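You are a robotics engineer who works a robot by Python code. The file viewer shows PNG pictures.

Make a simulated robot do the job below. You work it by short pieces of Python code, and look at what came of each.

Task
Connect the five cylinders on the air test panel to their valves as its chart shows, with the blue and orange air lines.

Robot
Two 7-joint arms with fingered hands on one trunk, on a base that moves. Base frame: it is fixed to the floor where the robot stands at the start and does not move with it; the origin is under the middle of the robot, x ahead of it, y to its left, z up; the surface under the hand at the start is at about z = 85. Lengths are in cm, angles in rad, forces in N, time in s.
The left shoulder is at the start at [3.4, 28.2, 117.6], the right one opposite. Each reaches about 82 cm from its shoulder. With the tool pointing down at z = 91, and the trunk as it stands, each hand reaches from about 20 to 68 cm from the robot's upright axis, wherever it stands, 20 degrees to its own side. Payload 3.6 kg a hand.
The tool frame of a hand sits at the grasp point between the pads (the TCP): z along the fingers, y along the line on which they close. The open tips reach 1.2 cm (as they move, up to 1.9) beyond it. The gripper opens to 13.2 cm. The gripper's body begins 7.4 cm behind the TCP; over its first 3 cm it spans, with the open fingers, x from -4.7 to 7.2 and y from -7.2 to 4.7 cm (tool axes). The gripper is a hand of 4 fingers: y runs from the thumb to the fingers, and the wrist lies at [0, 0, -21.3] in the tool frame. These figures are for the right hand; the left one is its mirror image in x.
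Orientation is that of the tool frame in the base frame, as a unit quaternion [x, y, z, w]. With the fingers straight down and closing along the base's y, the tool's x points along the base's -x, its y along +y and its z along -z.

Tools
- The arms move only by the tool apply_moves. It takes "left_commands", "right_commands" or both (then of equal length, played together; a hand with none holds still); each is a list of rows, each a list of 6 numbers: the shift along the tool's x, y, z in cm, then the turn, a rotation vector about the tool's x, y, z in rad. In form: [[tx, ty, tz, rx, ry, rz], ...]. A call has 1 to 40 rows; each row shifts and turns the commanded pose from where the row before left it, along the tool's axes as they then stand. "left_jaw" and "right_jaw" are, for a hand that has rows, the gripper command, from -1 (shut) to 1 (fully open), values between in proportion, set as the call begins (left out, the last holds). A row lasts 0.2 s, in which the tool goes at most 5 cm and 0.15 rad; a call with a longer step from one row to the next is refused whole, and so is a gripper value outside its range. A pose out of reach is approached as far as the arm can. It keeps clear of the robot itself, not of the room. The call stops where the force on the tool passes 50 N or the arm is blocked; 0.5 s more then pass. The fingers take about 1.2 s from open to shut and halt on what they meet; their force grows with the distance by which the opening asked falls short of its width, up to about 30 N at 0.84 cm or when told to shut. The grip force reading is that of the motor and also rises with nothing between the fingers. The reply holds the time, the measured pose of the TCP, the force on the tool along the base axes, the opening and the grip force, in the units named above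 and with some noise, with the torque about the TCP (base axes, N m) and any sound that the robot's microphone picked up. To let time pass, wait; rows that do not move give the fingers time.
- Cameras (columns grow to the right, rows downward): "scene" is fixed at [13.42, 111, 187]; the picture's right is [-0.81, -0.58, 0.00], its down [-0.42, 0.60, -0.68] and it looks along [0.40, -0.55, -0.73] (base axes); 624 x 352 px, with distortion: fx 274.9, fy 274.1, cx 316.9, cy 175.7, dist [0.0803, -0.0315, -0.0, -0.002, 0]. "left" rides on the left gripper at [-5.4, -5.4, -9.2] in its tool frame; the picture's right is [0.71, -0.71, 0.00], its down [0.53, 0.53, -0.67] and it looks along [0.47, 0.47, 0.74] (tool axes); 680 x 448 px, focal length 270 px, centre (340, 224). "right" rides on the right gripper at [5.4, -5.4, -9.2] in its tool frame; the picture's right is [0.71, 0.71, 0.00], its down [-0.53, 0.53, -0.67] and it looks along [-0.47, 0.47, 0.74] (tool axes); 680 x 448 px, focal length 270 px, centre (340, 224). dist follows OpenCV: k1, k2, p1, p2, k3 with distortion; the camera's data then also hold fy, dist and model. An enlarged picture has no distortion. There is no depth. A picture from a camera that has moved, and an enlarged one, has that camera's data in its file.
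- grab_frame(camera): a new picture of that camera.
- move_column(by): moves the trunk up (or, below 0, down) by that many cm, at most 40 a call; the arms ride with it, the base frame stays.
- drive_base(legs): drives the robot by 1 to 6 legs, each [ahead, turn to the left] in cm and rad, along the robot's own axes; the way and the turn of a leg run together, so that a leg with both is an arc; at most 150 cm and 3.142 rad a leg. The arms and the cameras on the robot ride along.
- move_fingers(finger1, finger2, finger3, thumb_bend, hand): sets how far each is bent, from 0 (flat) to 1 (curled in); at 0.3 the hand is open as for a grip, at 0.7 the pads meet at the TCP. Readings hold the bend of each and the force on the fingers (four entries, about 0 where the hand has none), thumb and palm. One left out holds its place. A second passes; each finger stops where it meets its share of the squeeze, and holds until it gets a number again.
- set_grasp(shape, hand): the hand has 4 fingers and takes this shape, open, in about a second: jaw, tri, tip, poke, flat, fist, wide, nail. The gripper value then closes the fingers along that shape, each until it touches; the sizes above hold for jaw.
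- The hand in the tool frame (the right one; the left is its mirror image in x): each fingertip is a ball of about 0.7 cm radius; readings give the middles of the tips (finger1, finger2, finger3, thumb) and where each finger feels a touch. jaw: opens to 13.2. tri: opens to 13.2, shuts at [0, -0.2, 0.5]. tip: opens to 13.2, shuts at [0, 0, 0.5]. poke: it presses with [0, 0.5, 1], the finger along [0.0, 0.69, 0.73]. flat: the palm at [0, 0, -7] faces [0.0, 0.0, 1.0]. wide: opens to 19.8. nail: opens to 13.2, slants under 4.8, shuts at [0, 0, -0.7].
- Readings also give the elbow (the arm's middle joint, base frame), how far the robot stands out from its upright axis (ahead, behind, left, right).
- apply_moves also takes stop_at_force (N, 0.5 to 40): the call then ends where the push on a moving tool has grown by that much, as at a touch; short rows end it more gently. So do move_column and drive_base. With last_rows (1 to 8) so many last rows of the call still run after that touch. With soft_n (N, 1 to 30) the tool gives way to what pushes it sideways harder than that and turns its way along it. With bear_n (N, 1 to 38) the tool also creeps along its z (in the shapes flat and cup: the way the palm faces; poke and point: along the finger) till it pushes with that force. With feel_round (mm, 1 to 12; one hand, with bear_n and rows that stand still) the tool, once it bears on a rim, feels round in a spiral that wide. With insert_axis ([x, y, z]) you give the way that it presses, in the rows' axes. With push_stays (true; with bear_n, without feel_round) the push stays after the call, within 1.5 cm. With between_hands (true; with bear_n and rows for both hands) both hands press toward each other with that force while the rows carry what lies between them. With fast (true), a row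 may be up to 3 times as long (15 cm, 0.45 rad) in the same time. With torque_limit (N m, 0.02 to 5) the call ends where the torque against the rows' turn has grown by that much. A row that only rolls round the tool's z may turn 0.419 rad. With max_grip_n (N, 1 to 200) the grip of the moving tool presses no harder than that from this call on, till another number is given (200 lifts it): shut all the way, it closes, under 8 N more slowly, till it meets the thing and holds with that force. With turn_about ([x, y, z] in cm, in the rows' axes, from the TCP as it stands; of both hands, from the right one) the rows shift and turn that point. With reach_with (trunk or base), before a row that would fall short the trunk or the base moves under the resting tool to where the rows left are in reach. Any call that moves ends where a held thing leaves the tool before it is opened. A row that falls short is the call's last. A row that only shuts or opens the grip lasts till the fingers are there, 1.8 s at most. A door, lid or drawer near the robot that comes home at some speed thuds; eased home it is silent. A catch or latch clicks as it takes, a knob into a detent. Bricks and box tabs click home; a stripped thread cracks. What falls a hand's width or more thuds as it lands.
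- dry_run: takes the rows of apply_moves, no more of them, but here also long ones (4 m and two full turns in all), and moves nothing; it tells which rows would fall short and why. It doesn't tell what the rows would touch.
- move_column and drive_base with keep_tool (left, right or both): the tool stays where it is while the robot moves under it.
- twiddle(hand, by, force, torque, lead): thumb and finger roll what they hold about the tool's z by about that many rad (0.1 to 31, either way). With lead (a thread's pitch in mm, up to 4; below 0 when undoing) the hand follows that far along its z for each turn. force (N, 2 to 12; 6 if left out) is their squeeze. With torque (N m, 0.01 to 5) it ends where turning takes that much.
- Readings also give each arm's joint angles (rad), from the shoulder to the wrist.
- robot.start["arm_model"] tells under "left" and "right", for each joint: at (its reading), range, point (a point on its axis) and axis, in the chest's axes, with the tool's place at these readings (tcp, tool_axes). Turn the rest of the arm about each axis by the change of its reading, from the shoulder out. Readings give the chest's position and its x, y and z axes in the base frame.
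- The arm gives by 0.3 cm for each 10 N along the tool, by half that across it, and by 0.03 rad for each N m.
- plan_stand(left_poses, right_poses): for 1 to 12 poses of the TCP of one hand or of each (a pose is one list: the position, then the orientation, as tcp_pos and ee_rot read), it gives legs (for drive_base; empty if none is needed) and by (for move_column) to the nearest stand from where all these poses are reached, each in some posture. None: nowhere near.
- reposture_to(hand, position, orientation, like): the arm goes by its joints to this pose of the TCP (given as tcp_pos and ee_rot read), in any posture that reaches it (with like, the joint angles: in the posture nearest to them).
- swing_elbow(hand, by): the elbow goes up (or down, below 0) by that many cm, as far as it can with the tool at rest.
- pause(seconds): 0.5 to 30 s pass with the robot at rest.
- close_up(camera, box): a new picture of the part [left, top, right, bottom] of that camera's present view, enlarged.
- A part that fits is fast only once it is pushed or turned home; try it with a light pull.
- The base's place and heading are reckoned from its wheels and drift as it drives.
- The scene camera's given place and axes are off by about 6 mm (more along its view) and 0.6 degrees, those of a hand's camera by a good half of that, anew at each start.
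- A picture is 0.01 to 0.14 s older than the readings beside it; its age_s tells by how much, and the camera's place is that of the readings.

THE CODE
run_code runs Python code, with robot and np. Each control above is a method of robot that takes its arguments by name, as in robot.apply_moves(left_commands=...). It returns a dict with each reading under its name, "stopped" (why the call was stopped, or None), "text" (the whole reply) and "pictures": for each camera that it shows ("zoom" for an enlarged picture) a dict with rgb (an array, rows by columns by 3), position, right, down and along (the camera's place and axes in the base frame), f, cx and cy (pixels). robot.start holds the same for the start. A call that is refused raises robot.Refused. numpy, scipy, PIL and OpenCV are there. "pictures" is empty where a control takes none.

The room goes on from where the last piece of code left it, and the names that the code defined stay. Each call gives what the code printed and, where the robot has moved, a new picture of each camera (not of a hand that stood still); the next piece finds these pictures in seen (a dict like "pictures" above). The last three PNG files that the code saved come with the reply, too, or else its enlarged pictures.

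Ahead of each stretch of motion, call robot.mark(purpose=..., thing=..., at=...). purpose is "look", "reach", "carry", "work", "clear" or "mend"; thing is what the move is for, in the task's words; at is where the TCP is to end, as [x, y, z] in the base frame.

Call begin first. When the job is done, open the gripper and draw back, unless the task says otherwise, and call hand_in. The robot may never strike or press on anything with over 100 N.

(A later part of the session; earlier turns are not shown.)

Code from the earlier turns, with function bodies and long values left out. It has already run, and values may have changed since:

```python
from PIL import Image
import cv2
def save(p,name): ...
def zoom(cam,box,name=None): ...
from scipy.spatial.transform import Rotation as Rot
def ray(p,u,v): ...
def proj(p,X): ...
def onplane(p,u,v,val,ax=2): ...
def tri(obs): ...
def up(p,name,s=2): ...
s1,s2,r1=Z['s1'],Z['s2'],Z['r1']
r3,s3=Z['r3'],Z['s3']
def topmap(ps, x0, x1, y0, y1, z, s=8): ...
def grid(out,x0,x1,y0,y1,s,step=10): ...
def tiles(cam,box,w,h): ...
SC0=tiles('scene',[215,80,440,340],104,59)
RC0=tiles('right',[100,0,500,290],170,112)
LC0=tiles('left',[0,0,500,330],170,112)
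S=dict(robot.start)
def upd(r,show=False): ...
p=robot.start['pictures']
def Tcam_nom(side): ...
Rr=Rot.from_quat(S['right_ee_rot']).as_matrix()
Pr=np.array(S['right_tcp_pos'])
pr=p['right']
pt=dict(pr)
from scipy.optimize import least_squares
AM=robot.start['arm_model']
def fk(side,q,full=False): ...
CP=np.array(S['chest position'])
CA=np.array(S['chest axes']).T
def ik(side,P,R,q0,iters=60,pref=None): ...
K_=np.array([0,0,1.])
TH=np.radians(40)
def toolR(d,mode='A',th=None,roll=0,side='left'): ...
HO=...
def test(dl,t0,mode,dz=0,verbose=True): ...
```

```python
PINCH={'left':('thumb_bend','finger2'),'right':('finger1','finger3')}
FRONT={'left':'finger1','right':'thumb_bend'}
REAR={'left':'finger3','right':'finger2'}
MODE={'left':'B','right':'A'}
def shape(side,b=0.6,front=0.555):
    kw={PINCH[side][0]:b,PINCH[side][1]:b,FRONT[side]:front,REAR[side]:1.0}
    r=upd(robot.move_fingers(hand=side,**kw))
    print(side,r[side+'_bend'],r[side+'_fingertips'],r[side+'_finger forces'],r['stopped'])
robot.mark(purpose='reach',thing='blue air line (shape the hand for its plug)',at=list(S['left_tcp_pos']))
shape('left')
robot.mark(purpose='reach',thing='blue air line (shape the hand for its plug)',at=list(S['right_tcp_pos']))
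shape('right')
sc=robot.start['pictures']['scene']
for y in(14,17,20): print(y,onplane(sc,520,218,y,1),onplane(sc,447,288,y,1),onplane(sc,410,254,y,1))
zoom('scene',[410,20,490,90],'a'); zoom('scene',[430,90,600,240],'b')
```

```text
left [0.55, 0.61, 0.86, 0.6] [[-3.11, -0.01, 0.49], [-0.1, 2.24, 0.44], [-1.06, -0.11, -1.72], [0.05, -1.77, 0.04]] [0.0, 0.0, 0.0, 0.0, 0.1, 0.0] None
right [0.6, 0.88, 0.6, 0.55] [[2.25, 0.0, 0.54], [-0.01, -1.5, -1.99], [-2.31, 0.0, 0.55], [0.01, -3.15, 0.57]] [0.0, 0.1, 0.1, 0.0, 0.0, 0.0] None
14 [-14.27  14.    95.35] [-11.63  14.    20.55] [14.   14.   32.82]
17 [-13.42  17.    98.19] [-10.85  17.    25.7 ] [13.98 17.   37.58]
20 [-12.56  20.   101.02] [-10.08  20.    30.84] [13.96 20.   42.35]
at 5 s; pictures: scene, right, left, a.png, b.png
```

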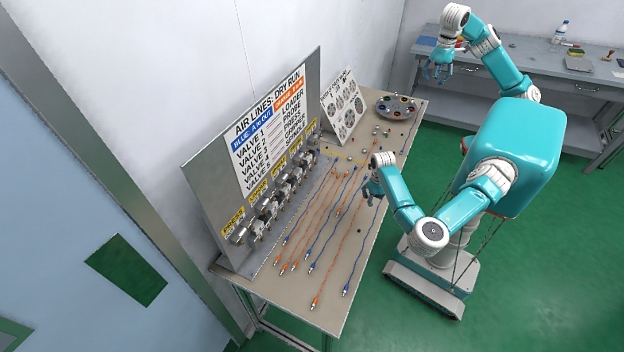

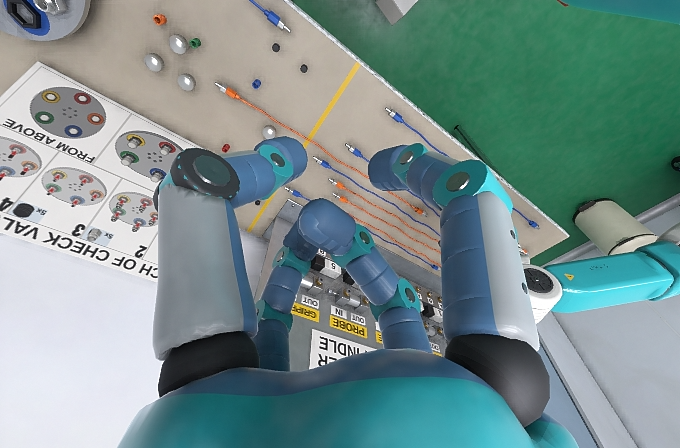

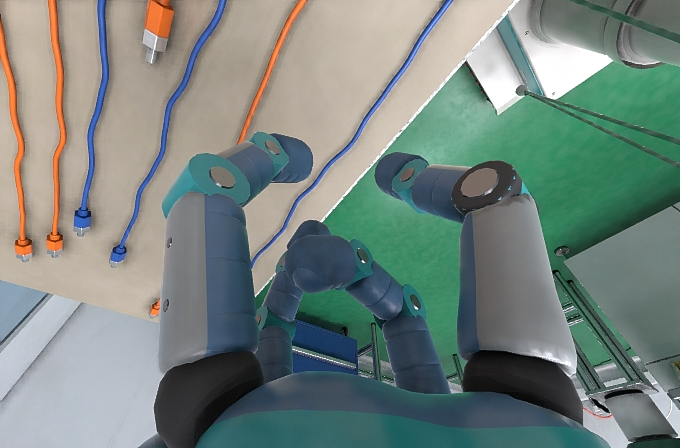

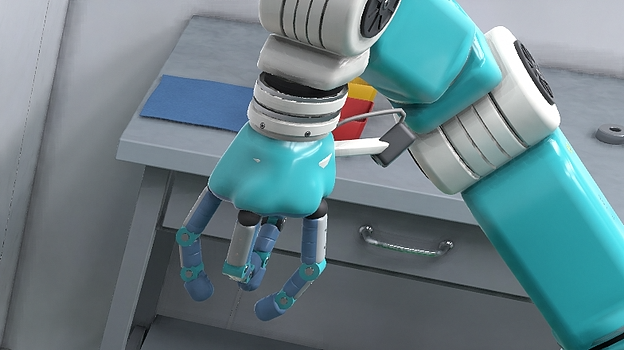

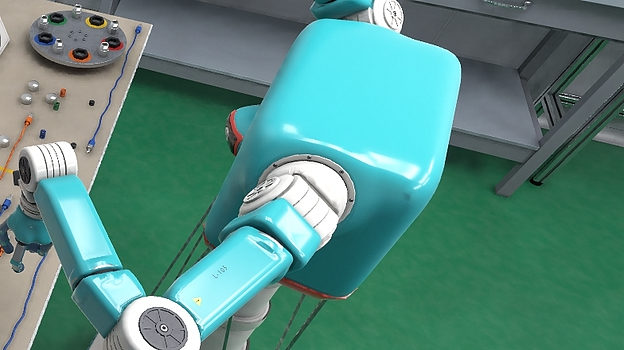

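```python
r=robot.grab_frame(camera='left'); print(r.keys()); print(r['text'])
r=robot.dry_run(left_commands=[[0,0,-1,0,0,0]]); print(r['text'])
```

```text
dict_keys(['stopped', 'text', 'taken', 'pictures'])
taken
every row is in reach
left fingertips at the last pose, as now bent (base frame): [[38.2, 41.3, 99.5], [35.1, 43.6, 99.5], [36.8, 41.3, 103.9], [35.1, 39.0, 99.5]]
at 5 s; pictures: scene
```

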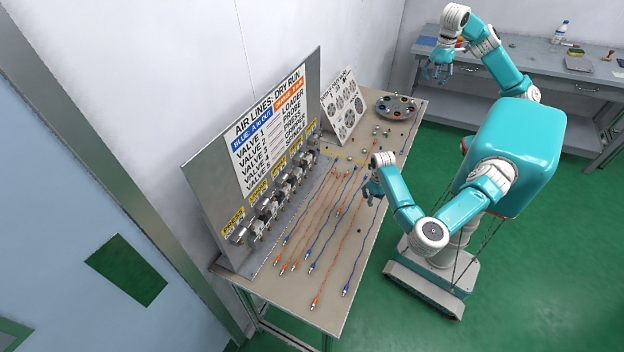

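```python
pl=seen['left'] if 'left' in seen else robot.grab_frame(camera='left')['pictures']['left']
for uv in [(528,286),(556,273),(562,250),(600,240),(680,205)]: print(uv,onplane(pl,*uv,0))
pr=robot.grab_frame(camera='right')['pictures']['right']
for uv in [(580,210),(600,200),(575,230)]: print(uv,onplane(pr,*uv,0))
A0=np.radians(9.7); N0=np.array([np.cos(A0),np.sin(A0),0]); T0=np.array([-np.sin(A0),np.cos(A0),0])
def simlegs(legs,s=(0,0,0)):
    x,y,h=s
    for d,a in legs:
        for i in range(50): h+=a/100; x+=d/50*np.cos(h); y+=d/50*np.sin(h); h+=a/100
    return np.array([x,y,h])
goal=14*N0+38*T0
f=lambda v:simlegs([[0,v[0]],[v[1],0],[14,A0-v[0]]],S['robot x, y, heading'])[:2]-goal[:2]
v=least_squares(f,[1.5,30]).x; legs=[[0,v[0]],[v[1],0],[14,A0-v[0]]]; print(legs,goal)
```

```text
(528, 286) [-159.41   54.11    0.  ]
(556, 273) [-157.37   35.93    0.  ]
(562, 250) [-136.06   26.27    0.  ]
(600, 240) [-142.13    8.24    0.  ]
(680, 205) [-141.38  -26.86    0.  ]
(580, 210) [ -3.69 194.6    0.  ]
(600, 200) [-15.43 194.36   0.  ]
(575, 230) [  4.23 213.09   0.  ]
[[0, np.float64(1.6001485869222167)], [np.float64(29.78101504623258), 0], [14, np.float64(-1.4308516494787669)]] [ 7.4  39.82  0.  ]
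at 5 s; pictures: none, as the robot has not moved
```

```python
robot.mark(purpose='reach',thing='air lines in front of the air test panel',at=[35.0,86.0,99.0])
r=upd(robot.drive_base(legs=[[float(a),float(b)] for a,b in legs]),True)
```

```text
clock: 14.9
left_tcp_pos: [35.49, 87.88, 99.18]
left_ee_rot: [-0.082, 0.997, 0.0, -0.001]
left_contact_force: [1.5, 0.8, 0.3]
left_wrist_torque: [0.0, 0.0, 0.01]
left_grip_width: 2.39
left_grip_force: 0.0
left_shape: fingers
left_bend: [0.55, 0.6, 1.0, 0.6]
left_finger forces: [0.1, 0.1, 0.0, 0.0, 0.0, 0.1]
left_fingertips: [[-3.11, -0.01, 0.49], [-0.1, 2.24, 0.44], [-1.65, 0.03, -3.95], [0.01, -2.31, 0.42]]
left_joint angles: [0.494, 1.477, -0.312, 2.124, -1.543, 1.717, -0.834]
left_elbow: [9.67, 100.8, 116.09]
right_tcp_pos: [41.94, 50.05, 133.88]
right_ee_rot: [-0.082, 0.997, 0.0, -0.001]
right_contact_force: [-0.1, -0.2, -0.4]
right_wrist_torque: [-0.01, 0.01, -0.01]
right_grip_width: 2.4
right_grip_force: 0.0
right_shape: fingers
right_bend: [0.6, 1.0, 0.6, 0.55]
right_finger forces: [0.0, 0.0, 0.1, 0.1, 0.0, 0.0]
right_fingertips: [[2.25, 0.0, 0.54], [-0.04, -1.75, -3.74], [-2.31, 0.0, 0.55], [0.01, -3.15, 0.57]]
right_joint angles: [2.318, 0.394, -1.138, 0.993, 2.164, -2.018, -0.248]
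right_elbow: [37.36, 24.91, 141.47]
trunk travel left (down, up): [-45.0, 22.6]
robot x, y, heading: [7.69, 41.31, 0.165]
stands out: [42.9, 26.0, 65.2, 34.2]
chest position: [8.23, 41.4, 117.26]
chest axes: [[0.9865, 0.1623, -0.0219], [-0.1623, 0.9867, -0.0001], [0.0216, 0.0037, 0.9998]]
at 15 s; pictures: scene, right, left
```

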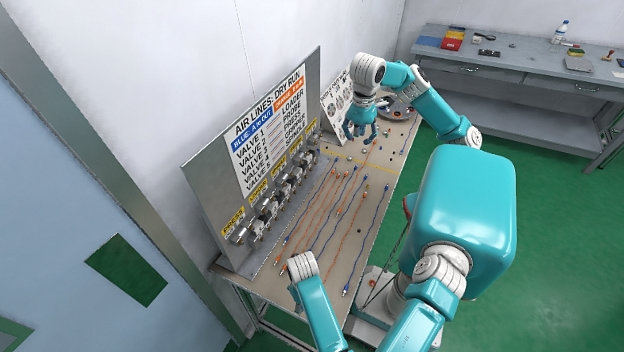

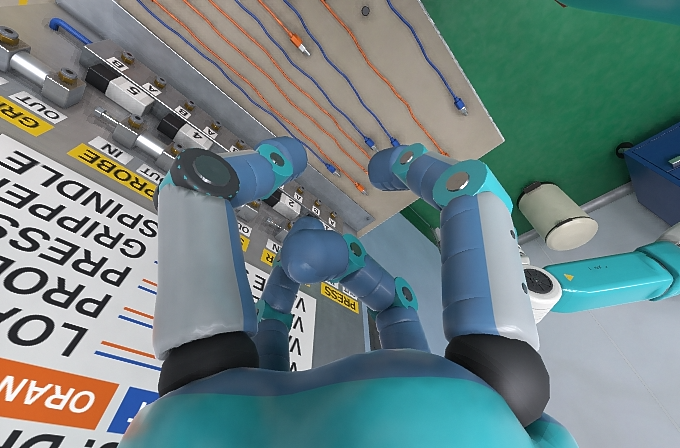

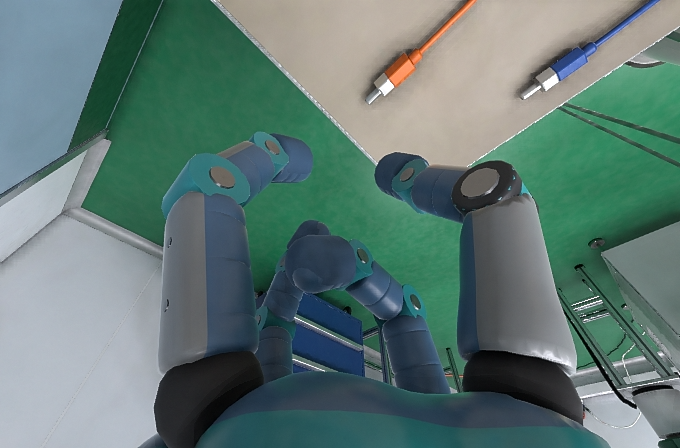

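```python
import time
t=time.time()
for i in range(6):
    p=robot.grab_frame(camera='right')['pictures']['right']; print(p['position'],np.round(p['along'],4).tolist(),p['age_s'])
for i in range(3):
    p=zoom('right',[100,50,213,125]); print(p['position'],np.round(p['along'],4).tolist(),p['age_s'],p['f'],p['cx'],p['cy'])
print(time.time()-t)
zoom('right',[90,30,203,105],'a'); zoom('right',[0,10,113,85],'b'); zoom('left',[350,35,463,110],'c')
```

```text
[ 37.66  43.75 143.02] [0.388, 0.5424, -0.7451] 0.043
[ 37.66  43.75 143.02] [0.388, 0.5424, -0.7451] 0.043
[ 37.66  43.75 143.02] [0.388, 0.5424, -0.7451] 0.043
[ 37.66  43.75 143.02] [0.388, 0.5424, -0.7451] 0.043
[ 37.66  43.75 143.02] [0.388, 0.5424, -0.7451] 0.043
[ 37.66  43.75 143.02] [0.388, 0.5424, -0.7451] 0.043
[ 37.66  43.75 143.02] [0.388, 0.5424, -0.7451] 0.043 1610.2 1436.1 1039.4
[ 37.66  43.75 143.02] [0.388, 0.5424, -0.7451] 0.043 1610.2 1436.1 1039.4
[ 37.66  43.75 143.02] [0.388, 0.5424, -0.7451] 0.043 1610.2 1436.1 1039.4
4.603612899780273
at 15 s; pictures: a.png, b.png, c.png
```

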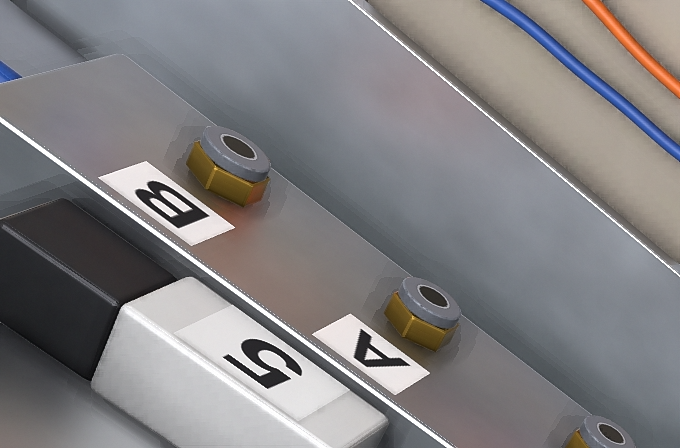

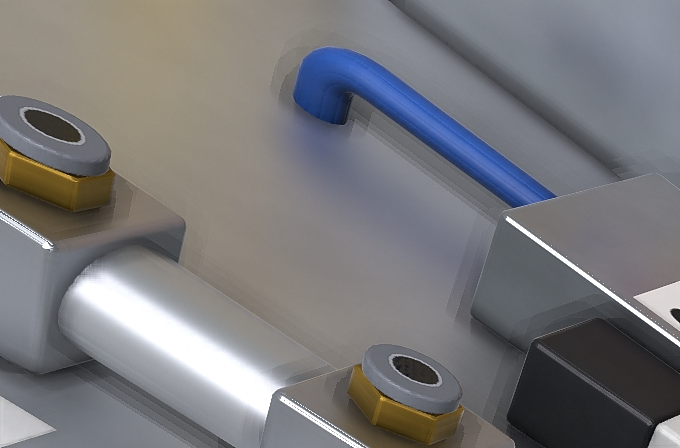

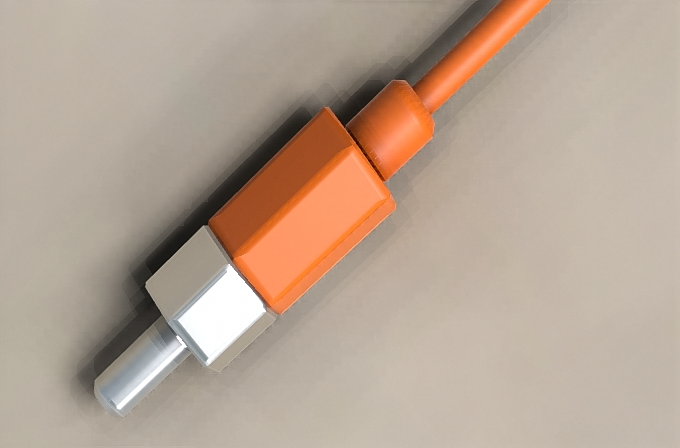

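```python
from scipy import ndimage as ndi
NAMES=['5B','5A','4B','4A','3B','3A','2B','2A','1B','1A','GrI','GrO','PrI','PrO','SpI','SpO','LoI','LoO','PsI','PsO']
def ports_local(g):
    # g: valve pitch, cyl pitch, out-in, t offset of upper row, dz, dn ; local (n,t,z), origin at 5B
    L={}
    for i in range(10): L[NAMES[i]]=np.array([0,i*g[0],0])
    for i in range(10): L[NAMES[10+i]]=np.array([g[5],g[3]+(i//2)*g[1]+(i%2)*g[2],g[4]])
    return L
G=np.array([5.25,14.25,6.0,-6.4,12.5,0])
def ports_world(pose,g):
    R=Rot.from_rotvec([0,0,pose[3]]).as_matrix()
    return {k:R@v+pose[:3] for k,v in ports_local(g).items()}
PP0=np.array([70.18,31.71,91.52,A0])
def frame(cam): return robot.grab_frame(camera=cam)['pictures'][cam]
def zoomat(cam,uv,mag=6,name=None):
    W,H=(624,352) if cam=='scene' else (680,448); w,h=W/mag,H/mag
    l=min(max(uv[0]-w/2,0),W-w); t=min(max(uv[1]-h/2,0),H-h)
    return zoom(cam,[l,t,l+w,t+h],name)
def find_hole(p,X,nrm,search=1.2,r0=0.42):
    # match a dark disc in a lighter ring on the port's face plane
    s=30; tt=np.cross(K_,nrm); ext=search+1.0; n=int(ext*s)
    a=np.arange(-n,n+1)/s; A,B=np.meshgrid(a,a)
    P=X+A.ravel()[:,None]*tt+B.ravel()[:,None]*K_
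    uv=proj(p,P).reshape(2*n+1,2*n+1,2).astype(np.float32)
    im=np.asarray(p['rgb']).astype(np.float32)
    w=cv2.remap(im,uv[...,0]-.5,uv[...,1]-.5,cv2.INTER_LINEAR,borderMode=cv2.BORDER_CONSTANT,borderValue=(0,0,0))
    gr=w[...,2]
    m=int(.75*s); b=np.arange(-m,m+1)/s; rr=np.hypot(*np.meshgrid(b,b))
    T=np.clip((rr-r0)*s/2+.5,0,1).astype(np.float32); M=(rr<0.74).astype(np.float32)
    c=cv2.matchTemplate(gr,T,cv2.TM_CCOEFF_NORMED,mask=M); c=np.nan_to_num(c,nan=0,posinf=0,neginf=0)
    j,i=np.unravel_index(c.argmax(),c.shape); di=dj=0
    if 0<i<c.shape[1]-1 and 0<j<c.shape[0]-1:
        di=.5*(c[j,i-1]-c[j,i+1])/(c[j,i-1]-2*c[j,i]+c[j,i+1]-1e-9); dj=.5*(c[j-1,i]-c[j+1,i])/(c[j-1,i]-2*c[j,i]+c[j+1,i]-1e-9)
    Xf=X+(i+di+m-n)/s*tt+(j+dj+m-n)/s*K_
    u=proj(p,Xf); w2=w.astype(np.uint8).copy(); cv2.circle(w2,(int(round(i+di+m)),int(round(j+dj+m))),int(r0*s),(0,255,0),1)
    return u,float(c.max()),w2[::-1,::-1].copy()
def sheet(ims,name,cols=7):
    h=max(i.shape[0] for i in ims);w=max(i.shape[1] for i in ims); rows=(len(ims)+cols-1)//cols
    o=np.zeros((rows*h,min(cols,len(ims))*w,3),np.uint8)
    for k,i in enumerate(ims): o[k//cols*h:k//cols*h+i.shape[0],k%cols*w:k%cols*w+i.shape[1]]=i
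    Image.fromarray(o).save(name)
def nxy(p,u): return np.array([(u[0]-p['cx'])/p['f'],(u[1]-p['cy'])/p['f']])
def see_ports(cam,PW,nrm,names=None,search=1.2,name=None,ps=None):
    obs={};ims=[]; full=frame(cam) if ps is None else None
    for k in (names or NAMES):
        X=PW[k]
        if ps is None:
            if (X-full['position'])@full['along']<1: continue
            uv=proj(full,X); H,W=full['rgb'].shape[:2]
            if not(3<uv[0]<W-3 and 3<uv[1]<H-3): continue
            dist=(X-full['position'])@full['along']; mag=float(np.clip(dist/4.0,2,6))
            p=zoomat(cam,uv,mag)
        else:
            sc=[np.abs((proj(q,X)-np.array(q['rgb'].shape[1::-1])/2)/np.array(q['rgb'].shape[1::-1])).max() for q in ps]
            if min(sc)>.46: continue
            p=ps[int(np.argmin(sc))]
        u,c,w=find_hole(p,X,nrm,search); obs[k]=(nxy(p,u),c)
        cv2.putText(w,'%s %.2f'%(k,c),(2,12),0,.45,(255,255,0),1); ims.append(w)
    if name and ims: sheet(ims,name)
    cam_={k:np.array(p[k],float) for k in('position','right','down','along')} if obs else None
    return cam_,obs
PW=ports_world(PP0,G)
oS=see_ports('scene',PW,N0,name='a.png',ps=SC0)
oR0=see_ports('right',PW,N0,name='b.png',ps=RC0)
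oR1=see_ports('right',PW,N0,name='c.png',search=2.0)
```

```text
at 15 s; pictures: a.png, b.png, c.png
```

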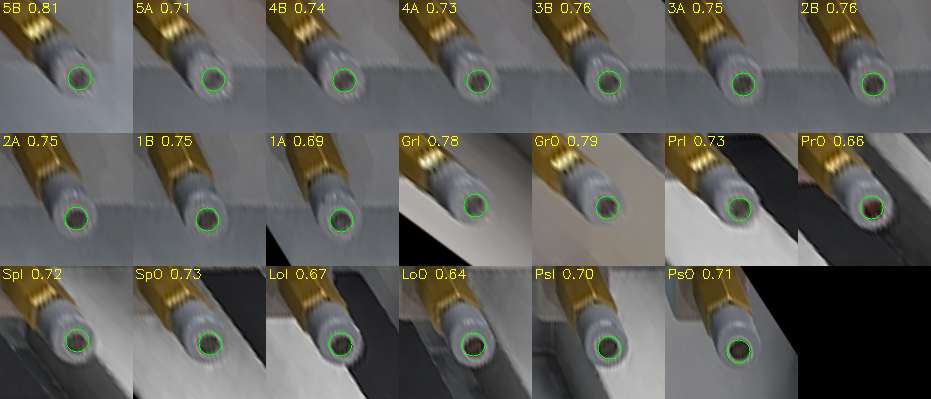

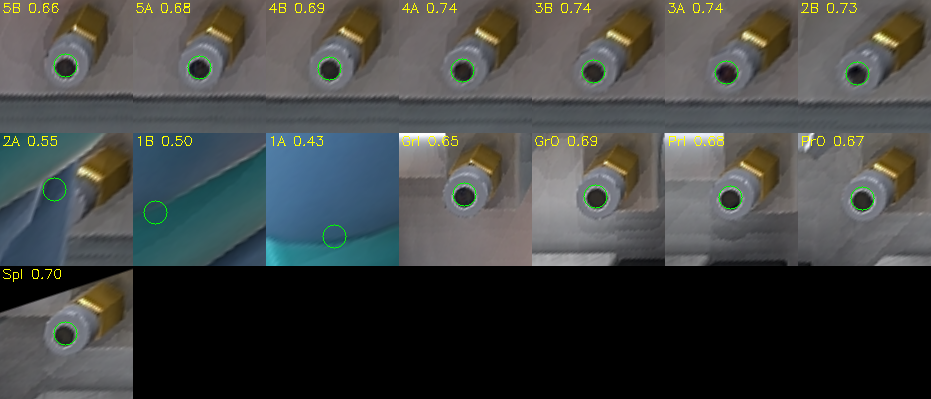

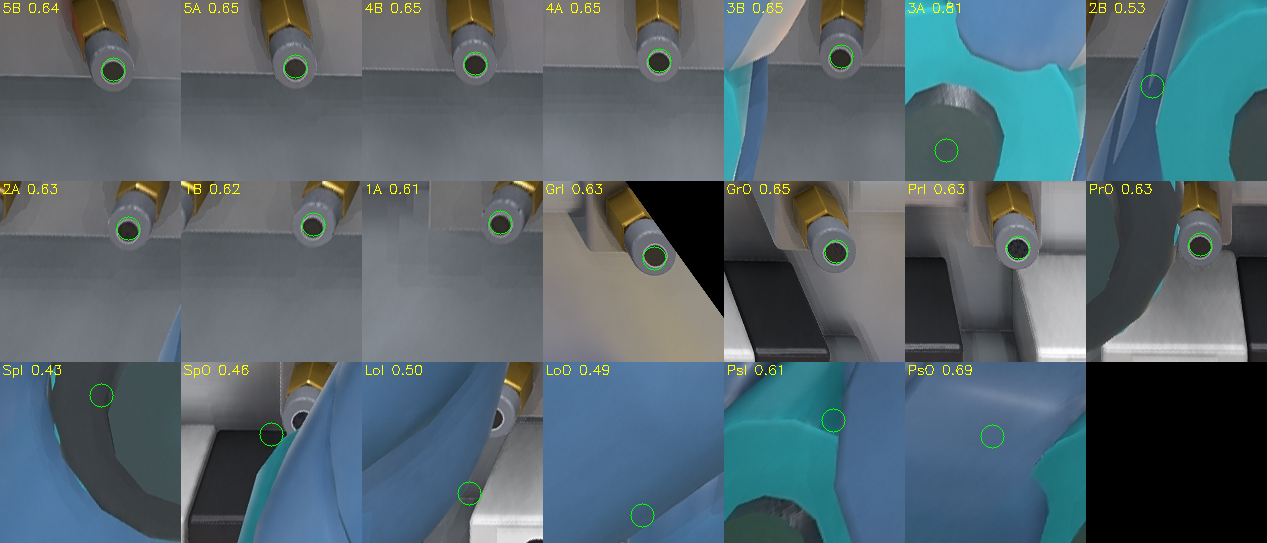

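```python
def find_hole(p,X,nrm,search=1.2,r0=0.33):
    s=40; tt=np.cross(K_,nrm); ext=search+0.8; n=int(ext*s)
    a=np.arange(-n,n+1)/s; A,B=np.meshgrid(a,a)
    P=X+A.ravel()[:,None]*tt+B.ravel()[:,None]*K_
    uv=proj(p,P).reshape(2*n+1,2*n+1,2).astype(np.float32)
    im=np.asarray(p['rgb']).astype(np.float32)
    w=cv2.remap(im,uv[...,0]-.5,uv[...,1]-.5,cv2.INTER_LINEAR,borderMode=cv2.BORDER_CONSTANT,borderValue=(0,0,0))
    gr=w[...,2]+np.random.rand(*w.shape[:2]).astype(np.float32)*4
    m=int(.6*s); b=np.arange(-m,m+1)/s; rr=np.hypot(*np.meshgrid(b,b))
    T=np.interp(rr,[0,r0-.03,r0+.02,r0+.06,r0+.11,1],[0,0,1.3,1.3,1,1]).astype(np.float32); M=(rr<0.59).astype(np.float32)
    c=cv2.matchTemplate(gr,T,cv2.TM_CCOEFF_NORMED,mask=M); c=np.nan_to_num(c,nan=0,posinf=0,neginf=0)
    j,i=np.unravel_index(c.argmax(),c.shape); di=dj=0
    if 0<i<c.shape[1]-1 and 0<j<c.shape[0]-1:
        di=.5*(c[j,i-1]-c[j,i+1])/(c[j,i-1]-2*c[j,i]+c[j,i+1]-1e-9); dj=.5*(c[j-1,i]-c[j+1,i])/(c[j-1,i]-2*c[j,i]+c[j+1,i]-1e-9)
    Xf=X+(i+di+m-n)/s*tt+(j+dj+m-n)/s*K_
    u=proj(p,Xf); w2=np.clip(w,0,255).astype(np.uint8).copy(); cv2.circle(w2,(int(round(i+di+m)),int(round(j+dj+m))),int(.5*s),(0,255,0),1)
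    return u,float(c.max()),w2[::-1,::-1].copy()
oS=see_ports('scene',PW,N0,ps=SC0); oR0=see_ports('right',PW,N0,ps=RC0); oR1=see_ports('right',PW,N0,search=2.0)
for o in(oS,oR0,oR1): print({k:round(v[1],2) for k,v in o[1].items()})
VIEWS=[]
def addview(cam,stand,o,thr=0.78,drop=()):
    ob={k:v[0] for k,v in o[1].items() if v[1]>thr and k not in drop}
    if ob: VIEWS.append(dict(cam=cam,stand=stand,pos=o[0]['position'],R=np.stack([o[0][k] for k in('right','down','along')],1),obs=ob))
    return list(ob)
print(addview('scene',0,oS),addview('right',0,oR0),addview('right',1,oR1))
CAL={'scene':np.zeros(6),'left':np.zeros(6),'right':np.zeros(6)}
ODO={0:np.zeros(3),1:np.zeros(3)}   # frame of stand k -> reference frame (stand 1): dx,dy,dyaw about (7.7,41.3)
CUR=1; PP=PP0.copy(); FREE={}
OC=np.array([7.7,41.3,0])
def rz(a): c,s=np.cos(a),np.sin(a); return np.array([[c,-s,0],[s,c,0],[0,0,1]])
def rv(v): return cv2.Rodrigues(np.asarray(v,float))[0]
def campose(v,cal,odo,noise=np.zeros(6)):
    pos=v['pos']+v['R']@(cal[:3]+noise[:3]); R=v['R']@rv(cal[3:]+noise[3:]); Q=rz(odo[2])
    return Q@(pos-OC)+OC+np.r_[odo[:2],0],Q@R
def bundle(verbose=True):
    global PP,G
    st=[k for k in ODO if k!=1]; fr=list(FREE); cams=['scene','left','right']
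    x0=np.r_[PP,G,np.concatenate([CAL[c] for c in cams]),np.concatenate([ODO[k] for k in st]),np.concatenate([FREE[k] for k in fr]) if fr else [],np.concatenate([v.get('noise',np.zeros(6)) for v in VIEWS])]
    def un(x):
        cal={c:x[10+6*i:16+6*i] for i,c in enumerate(cams)}; o=28
        odo={k:x[o+3*i:o+3*i+3] for i,k in enumerate(st)}; odo[1]=np.zeros(3); o+=3*len(st)
        pts=ports_world(x[:4],x[4:10]); pts.update({k:x[o+3*i:o+3*i+3] for i,k in enumerate(fr)}); o+=3*len(fr)
        return cal,odo,pts,x[o:].reshape(-1,6)
    def res(x,rep=False):
        cal,odo,pts,nz=un(x); r=[]
        for v,n in zip(VIEWS,nz):
            pos,R=campose(v,cal[v['cam']],odo[v['stand']],n)
            ks=list(v['obs']); X=(np.array([pts[k] for k in ks])-pos)@R; e=(X[:,:2]/X[:,2:]-np.array([v['obs'][k] for k in ks]))
            sg=np.hypot(0.0004,0.012/X[:,2:])*np.array([[1 if k in NAMES else 2.5] for k in ks])
            r.append((e/sg).ravel()); r.append(n/np.r_[[.05]*3,[.0015]*3]*(10 if v['cam']=='scene' else 1))
            if rep: print(v['cam'],v['stand'],len(ks),'rms mm %.2f'%(10*np.sqrt(np.mean((e*X[:,2:])**2))),'noise',n[:3],np.round(n[3:],4).tolist())
        r.append(cal['scene']/np.r_[[.6,.6,1.],[.01]*3]); r.append(cal['left']/np.r_[[.3]*3,[.006]*3]); r.append(cal['right']/np.r_[[.3]*3,[.006]*3])
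        for k in st: r.append(odo[k]/[2,2,.04])
        r.append(x[9:10]/.3)
        return np.concatenate(r)
    s=least_squares(res,x0,loss='soft_l1',f_scale=2.5,x_scale='jac',max_nfev=30); x=s.x
    cal,odo,pts,nz=un(x); PP=x[:4].copy();G=x[4:10].copy()
    for c in cams: CAL[c]=cal[c].copy()
    for k in st: ODO[k]=odo[k].copy()
    for k in fr: FREE[k]=pts[k].copy()
    for v,n in zip(VIEWS,nz): v['noise']=n.copy()
    if verbose:
        res(x,True); print('PP',PP,np.degrees(PP[3]),'G',np.round(G,3).tolist()); print({c:np.round(CAL[c],3).tolist() for c in cams}); print({k:np.round(v,3).tolist() for k,v in ODO.items()})
bundle()
```

```text
{'5B': 0.86, '5A': 0.87, '4B': 0.88, '4A': 0.89, '3B': 0.9, '3A': 0.91, '2B': 0.9, '2A': 0.9, '1B': 0.91, '1A': 0.9, 'GrI': 0.89, 'GrO': 0.89, 'PrI': 0.87, 'PrO': 0.9, 'SpI': 0.91, 'SpO': 0.91, 'LoI': 0.91, 'LoO': 0.93, 'PsI': 0.93, 'PsO': 0.93}
{'5B': 0.94, '5A': 0.95, '4B': 0.95, '4A': 0.94, '3B': 0.93, '3A': 0.92, '2B': 0.93, '2A': 0.52, '1B': 0.45, '1A': 0.4, 'GrI': 0.96, 'GrO': 0.96, 'PrI': 0.96, 'PrO': 0.94, 'SpI': 0.95}
{'5B': 0.92, '5A': 0.92, '4B': 0.94, '4A': 0.95, '3B': 0.94, '3A': 0.57, '2B': 0.45, '2A': 0.97, '1B': 0.97, '1A': 0.97, 'GrI': 0.89, 'GrO': 0.89, 'PrI': 0.9, 'PrO': 0.91, 'SpI': 0.4, 'SpO': 0.58, 'LoI': 0.64, 'LoO': 0.41, 'PsI': 0.5, 'PsO': 0.52}
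['5B', '5A', '4B', '4A', '3B', '3A', '2B', '2A', '1B', '1A', 'GrI', 'GrO', 'PrI', 'PrO', 'SpI', 'SpO', 'LoI', 'LoO', 'PsI', 'PsO'] ['5B', '5A', '4B', '4A', '3B', '3A', '2B', 'GrI', 'GrO', 'PrI', 'PrO', 'SpI'] ['5B', '5A', '4B', '4A', '3B', '2A', '1B', '1A', 'GrI', 'GrO', 'PrI', 'PrO']
scene 0 20 rms mm 0.12 noise [ 0. -0. -0.] [-0.0, -0.0, 0.0]
right 0 12 rms mm 0.12 noise [ 0.    0.01 -0.01] [-0.0008, 0.0003, 0.0003]
right 1 12 rms mm 0.16 noise [ 0.   -0.01  0.01] [0.0006, -0.0002, -0.0002]
PP [70.47 31.06 91.71  0.16] 8.8909682081785 G [5.259, 14.229, 6.011, -6.398, 12.521, 0.036]
{'scene': [0.03, -0.214, -0.308, -0.001, -0.002, 0.002], 'left': [0.0, 0.0, -0.0, 0.0, -0.0, 0.0], 'right': [0.019, -0.029, 0.05, -0.003, 0.002, 0.002]}
{0: [0.497, 0.166, -0.016], 1: [0.0, 0.0, 0.0]}
at 15 s; pictures: 130_zoom.png, 131_zoom.png, 132_zoom.png
```

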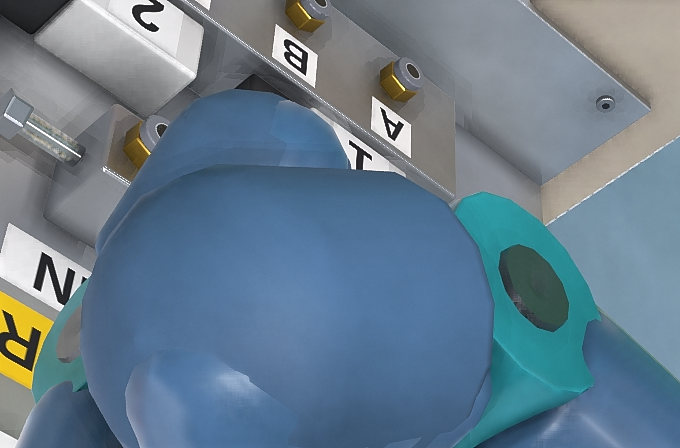

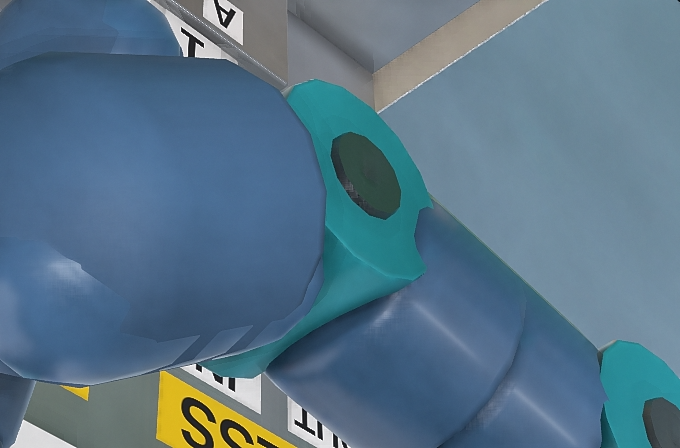

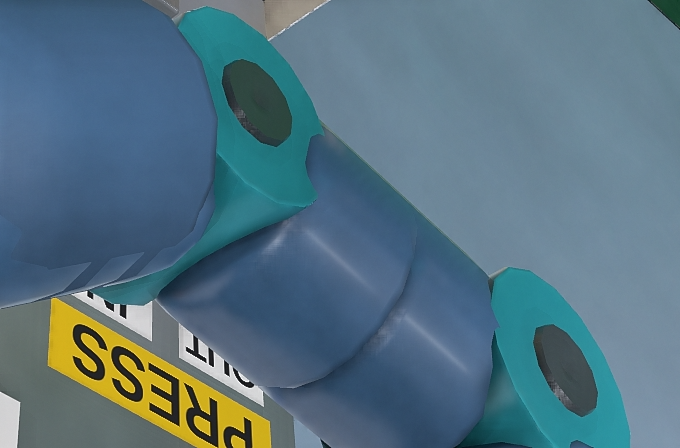

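```python
def setframe():
    # panel frame (n,t,z): 5B at n=74.5,t=19.4 ; W maps it to the present readings frame
    global FR,FO,PORT
    Rr=rz(PP[3]); Or=np.r_[PP[:2],0]-Rr@np.array([74.5,19.4,0])
    Q=rz(ODO[CUR][2]); FR=Q.T@Rr; FO=Q.T@(Or-OC-np.r_[ODO[CUR][:2],0])+OC
    PORT={k:v+np.array([74.5,19.4,PP[2]]) for k,v in ports_local(G).items()}
setframe()
def W(X): return FR@np.asarray(X,float)+FO
def Pn(X): return FR.T@(np.asarray(X,float)-FO)
def cc(p,cam,stand=None):
    stand=(0 if cam=='scene' else CUR) if stand is None else stand
    v=dict(pos=np.array(p['position'],float),R=np.stack([p[k] for k in('right','down','along')],1))
    pos,R=campose(v,CAL[cam],ODO[stand]); Rr=rz(PP[3]); Or=np.r_[PP[:2],0]-Rr@np.array([74.5,19.4,0])
    q=dict(p); q['position']=Rr.T@(pos-Or); R=Rr.T@R; q['right'],q['down'],q['along']=R.T; q['cam']=cam; q['raw']=v
    return q
def look(cam,X,size=None,mag=None,name=None):
    f=cc(frame(cam),cam); uv=proj(f,X); dist=(X-f['position'])@f['along']
    if mag is None: mag=float(np.clip(f['rgb'].shape[0]*dist/(f['f']*size),1.0,6))
    return cc(zoomat(cam,uv,mag,name),cam)
def crop(ps,c,hn,ht,z,s=40,step=1):
    m=topmap(ps,c[0]-hn,c[0]+hn,c[1]-ht,c[1]+ht,z,s); x1=c[0]+hn;y1=c[1]+ht
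    for x in np.arange(np.ceil((c[0]-hn)/step)*step,x1,step):
        v=int((x1-x)*s); cv2.line(m,(0,v),(8,v),(0,0,0),1); cv2.putText(m,'%g'%x,(10,v+4),0,.4,(0,90,0),1)
    for y in np.arange(np.ceil((c[1]-ht)/step)*step,y1,step):
        u=int((y1-y)*s); cv2.line(m,(u,0),(u,8),(0,0,0),1); cv2.putText(m,'%g'%y,(u-8,20),0,.4,(0,90,0),1)
        for x in np.arange(np.ceil((c[0]-hn)/step)*step,x1,step): cv2.circle(m,(u,int((x1-x)*s)),1,(0,160,0),-1)
    return m
SCc=[cc(p,'scene',0) for p in SC0]; RCc=[cc(p,'right',0) for p in RC0]; LCc=[cc(p,'left',0) for p in LC0]
print({k:v.round(2).tolist() for k,v in PORT.items()})
print('robot',Pn(np.r_[S['robot x, y, heading'][:2],0]))
for k,(a,b) in {'b1tip':((233,95),(37,121)),'o2tip':((215,165),(270,193)),'o3tip':((242,191),(361,159)),'o4tip':((290,178),(334,61)),'corner':((192,101),(62,197))}.items():
    print(k,tri([(cc(s3,'scene',0),*a),(cc(r3,'right',0),*b)]))
X=np.array([47.4,77.1,85.8])
pl=look('left',X,9); pr=look('right',np.array([39.3,68.4,85.8]),9); pl2=look('left',np.array([39.3,68.4,85.8]),9)
sheet([crop([pl],X,2.5,5,85.7,50),crop(SCc,X,2.5,5,85.7,50),crop([pl2],[39.3,68.4],2.5,5,85.7,50),crop([pr],[39.3,68.4],2.5,5,85.7,50),crop(SCc,[39.3,68.4],2.5,5,85.7,50)],'a.png',2)
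Image.fromarray(crop(SCc,[57,45],23,45,85.6,15,5)).save('b.png')
Image.fromarray(crop(RCc,[57,5],23,40,85.6,15,5)).save('c.png')
```

```text
{'5B': [74.5, 19.4, 91.71], '5A': [74.5, 24.66, 91.71], '4B': [74.5, 29.92, 91.71], '4A': [74.5, 35.18, 91.71], '3B': [74.5, 40.43, 91.71], '3A': [74.5, 45.69, 91.71], '2B': [74.5, 50.95, 91.71], '2A': [74.5, 56.21, 91.71], '1B': [74.5, 61.47, 91.71], '1A': [74.5, 66.73, 91.71], 'GrI': [74.54, 13.0, 104.23], 'GrO': [74.54, 19.01, 104.23], 'PrI': [74.54, 27.23, 104.23], 'PrO': [74.54, 33.24, 104.23], 'SpI': [74.54, 41.46, 104.23], 'SpO': [74.54, 47.47, 104.23], 'LoI': [74.54, 55.69, 104.23], 'LoO': [74.54, 61.7, 104.23], 'PsI': [74.54, 69.92, 104.23], 'PsO': [74.54, 75.93, 104.23]}
robot [14.05 39.23  0.  ]
b1tip (array([69.23,  3.52, 85.31]), [0.02, 0.02])
o2tip (array([67.15, 12.51, 85.26]), [0.04, 0.04])
o3tip (array([63.76, 14.48, 85.33]), [0.06, 0.06])
o4tip (array([60.63, 11.21, 85.34]), [0.01, 0.01])
corner (array([72.13,  5.96, 85.25]), [0.17, 0.17])
at 15 s; pictures: a.png, b.png, c.png
```

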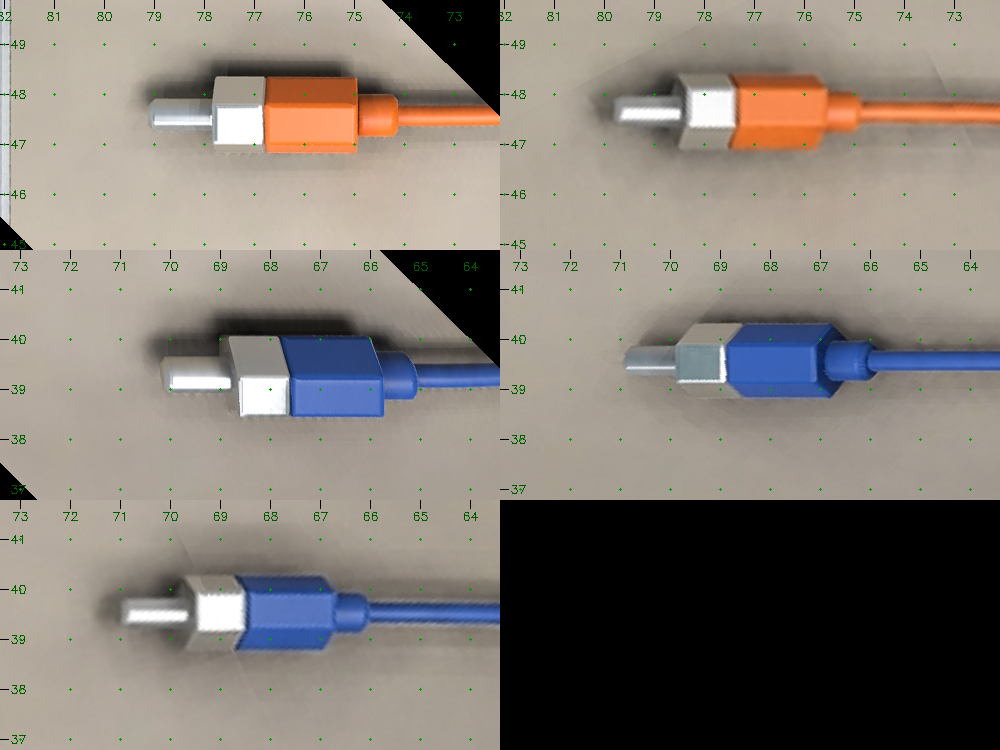

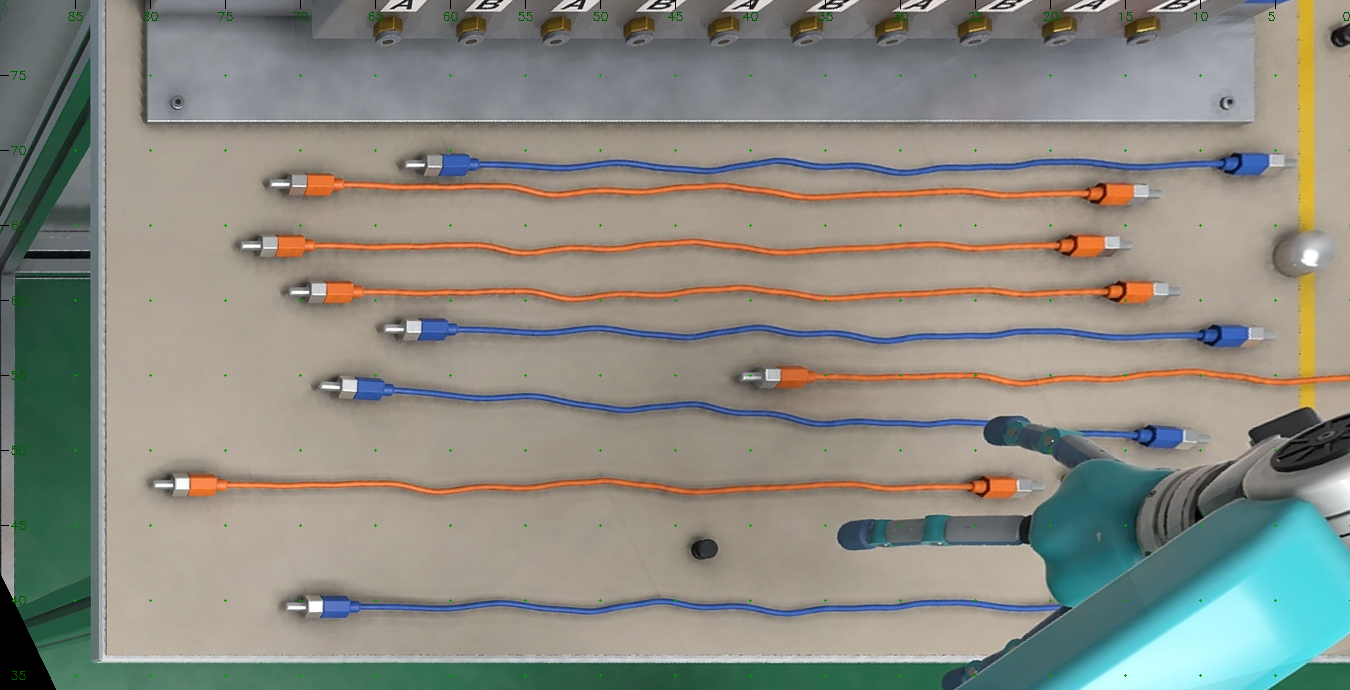

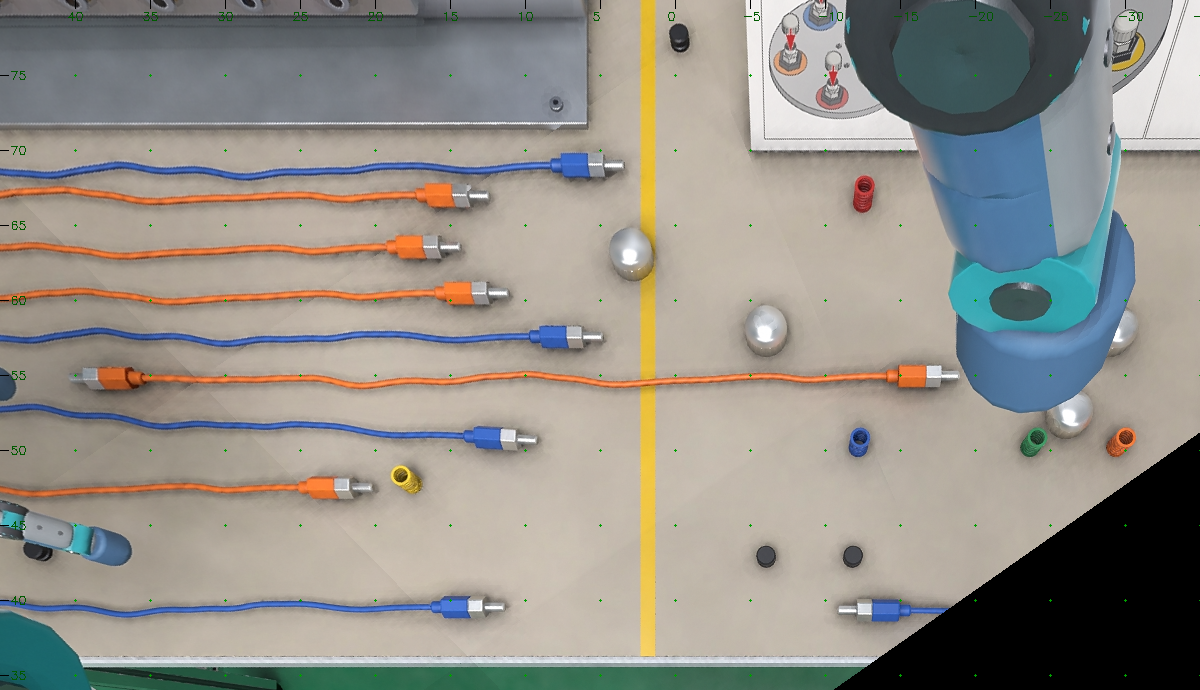

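```python
def armpts(side,q=None):
    CPn=np.array(S['chest position']);CAn=np.array(S['chest axes']).T
    P,R,pts,axs=fk(side,S[side+'_joint angles'] if q is None else q,True)
    return Pn(CAn@P+CPn),np.array([Pn(CAn@p+CPn) for p in pts]),(FR.T@CAn@axs.T).T
ims=[]
for side,cam in(('right','scene'),('left','scene'),('left','right')):
    P,pts,axs=armpts(side); p=look(cam,pts[5]+[0,0,-5],size=32); im=np.asarray(p['rgb']).astype(np.uint8).copy()
    c=pts[5]; u=proj(p,c); d=(c-p['position'])@p['along']
    for rr in(4,5,6): cv2.circle(im,tuple(int(a) for a in u),int(rr*p['f']/d),(255,0,0),1)
    cv2.line(im,tuple(int(a) for a in proj(p,c-5*axs[5])),tuple(int(a) for a in proj(p,c+5*axs[5])),(0,0,255),1)
    cv2.line(im,tuple(int(a) for a in proj(p,c)),tuple(int(a) for a in proj(p,P)),(255,255,0),1)
    cv2.line(im,tuple(int(a) for a in proj(p,c)),tuple(int(a) for a in proj(p,pts[3])),(255,0,255),1)
    ims.append(im)
sheet(ims,'a.png',2)
# panel parts
pa=cc(r1,'right',0); pb=cc(s2,'scene',0)
print('valve5 front top-left corner',tri([(pa,243,228),(pb,346,119)]),'manifold top right corner',tri([(pa,78,103),(pb,403,74)]))
```

```text
valve5 front top-left corner (array([76.05, 25.72, 98.57]), [0.07, 0.07]) manifold top right corner (array([75.96, 15.69, 95.24]), [0.02, 0.02])
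at 15 s; pictures: a.png
```

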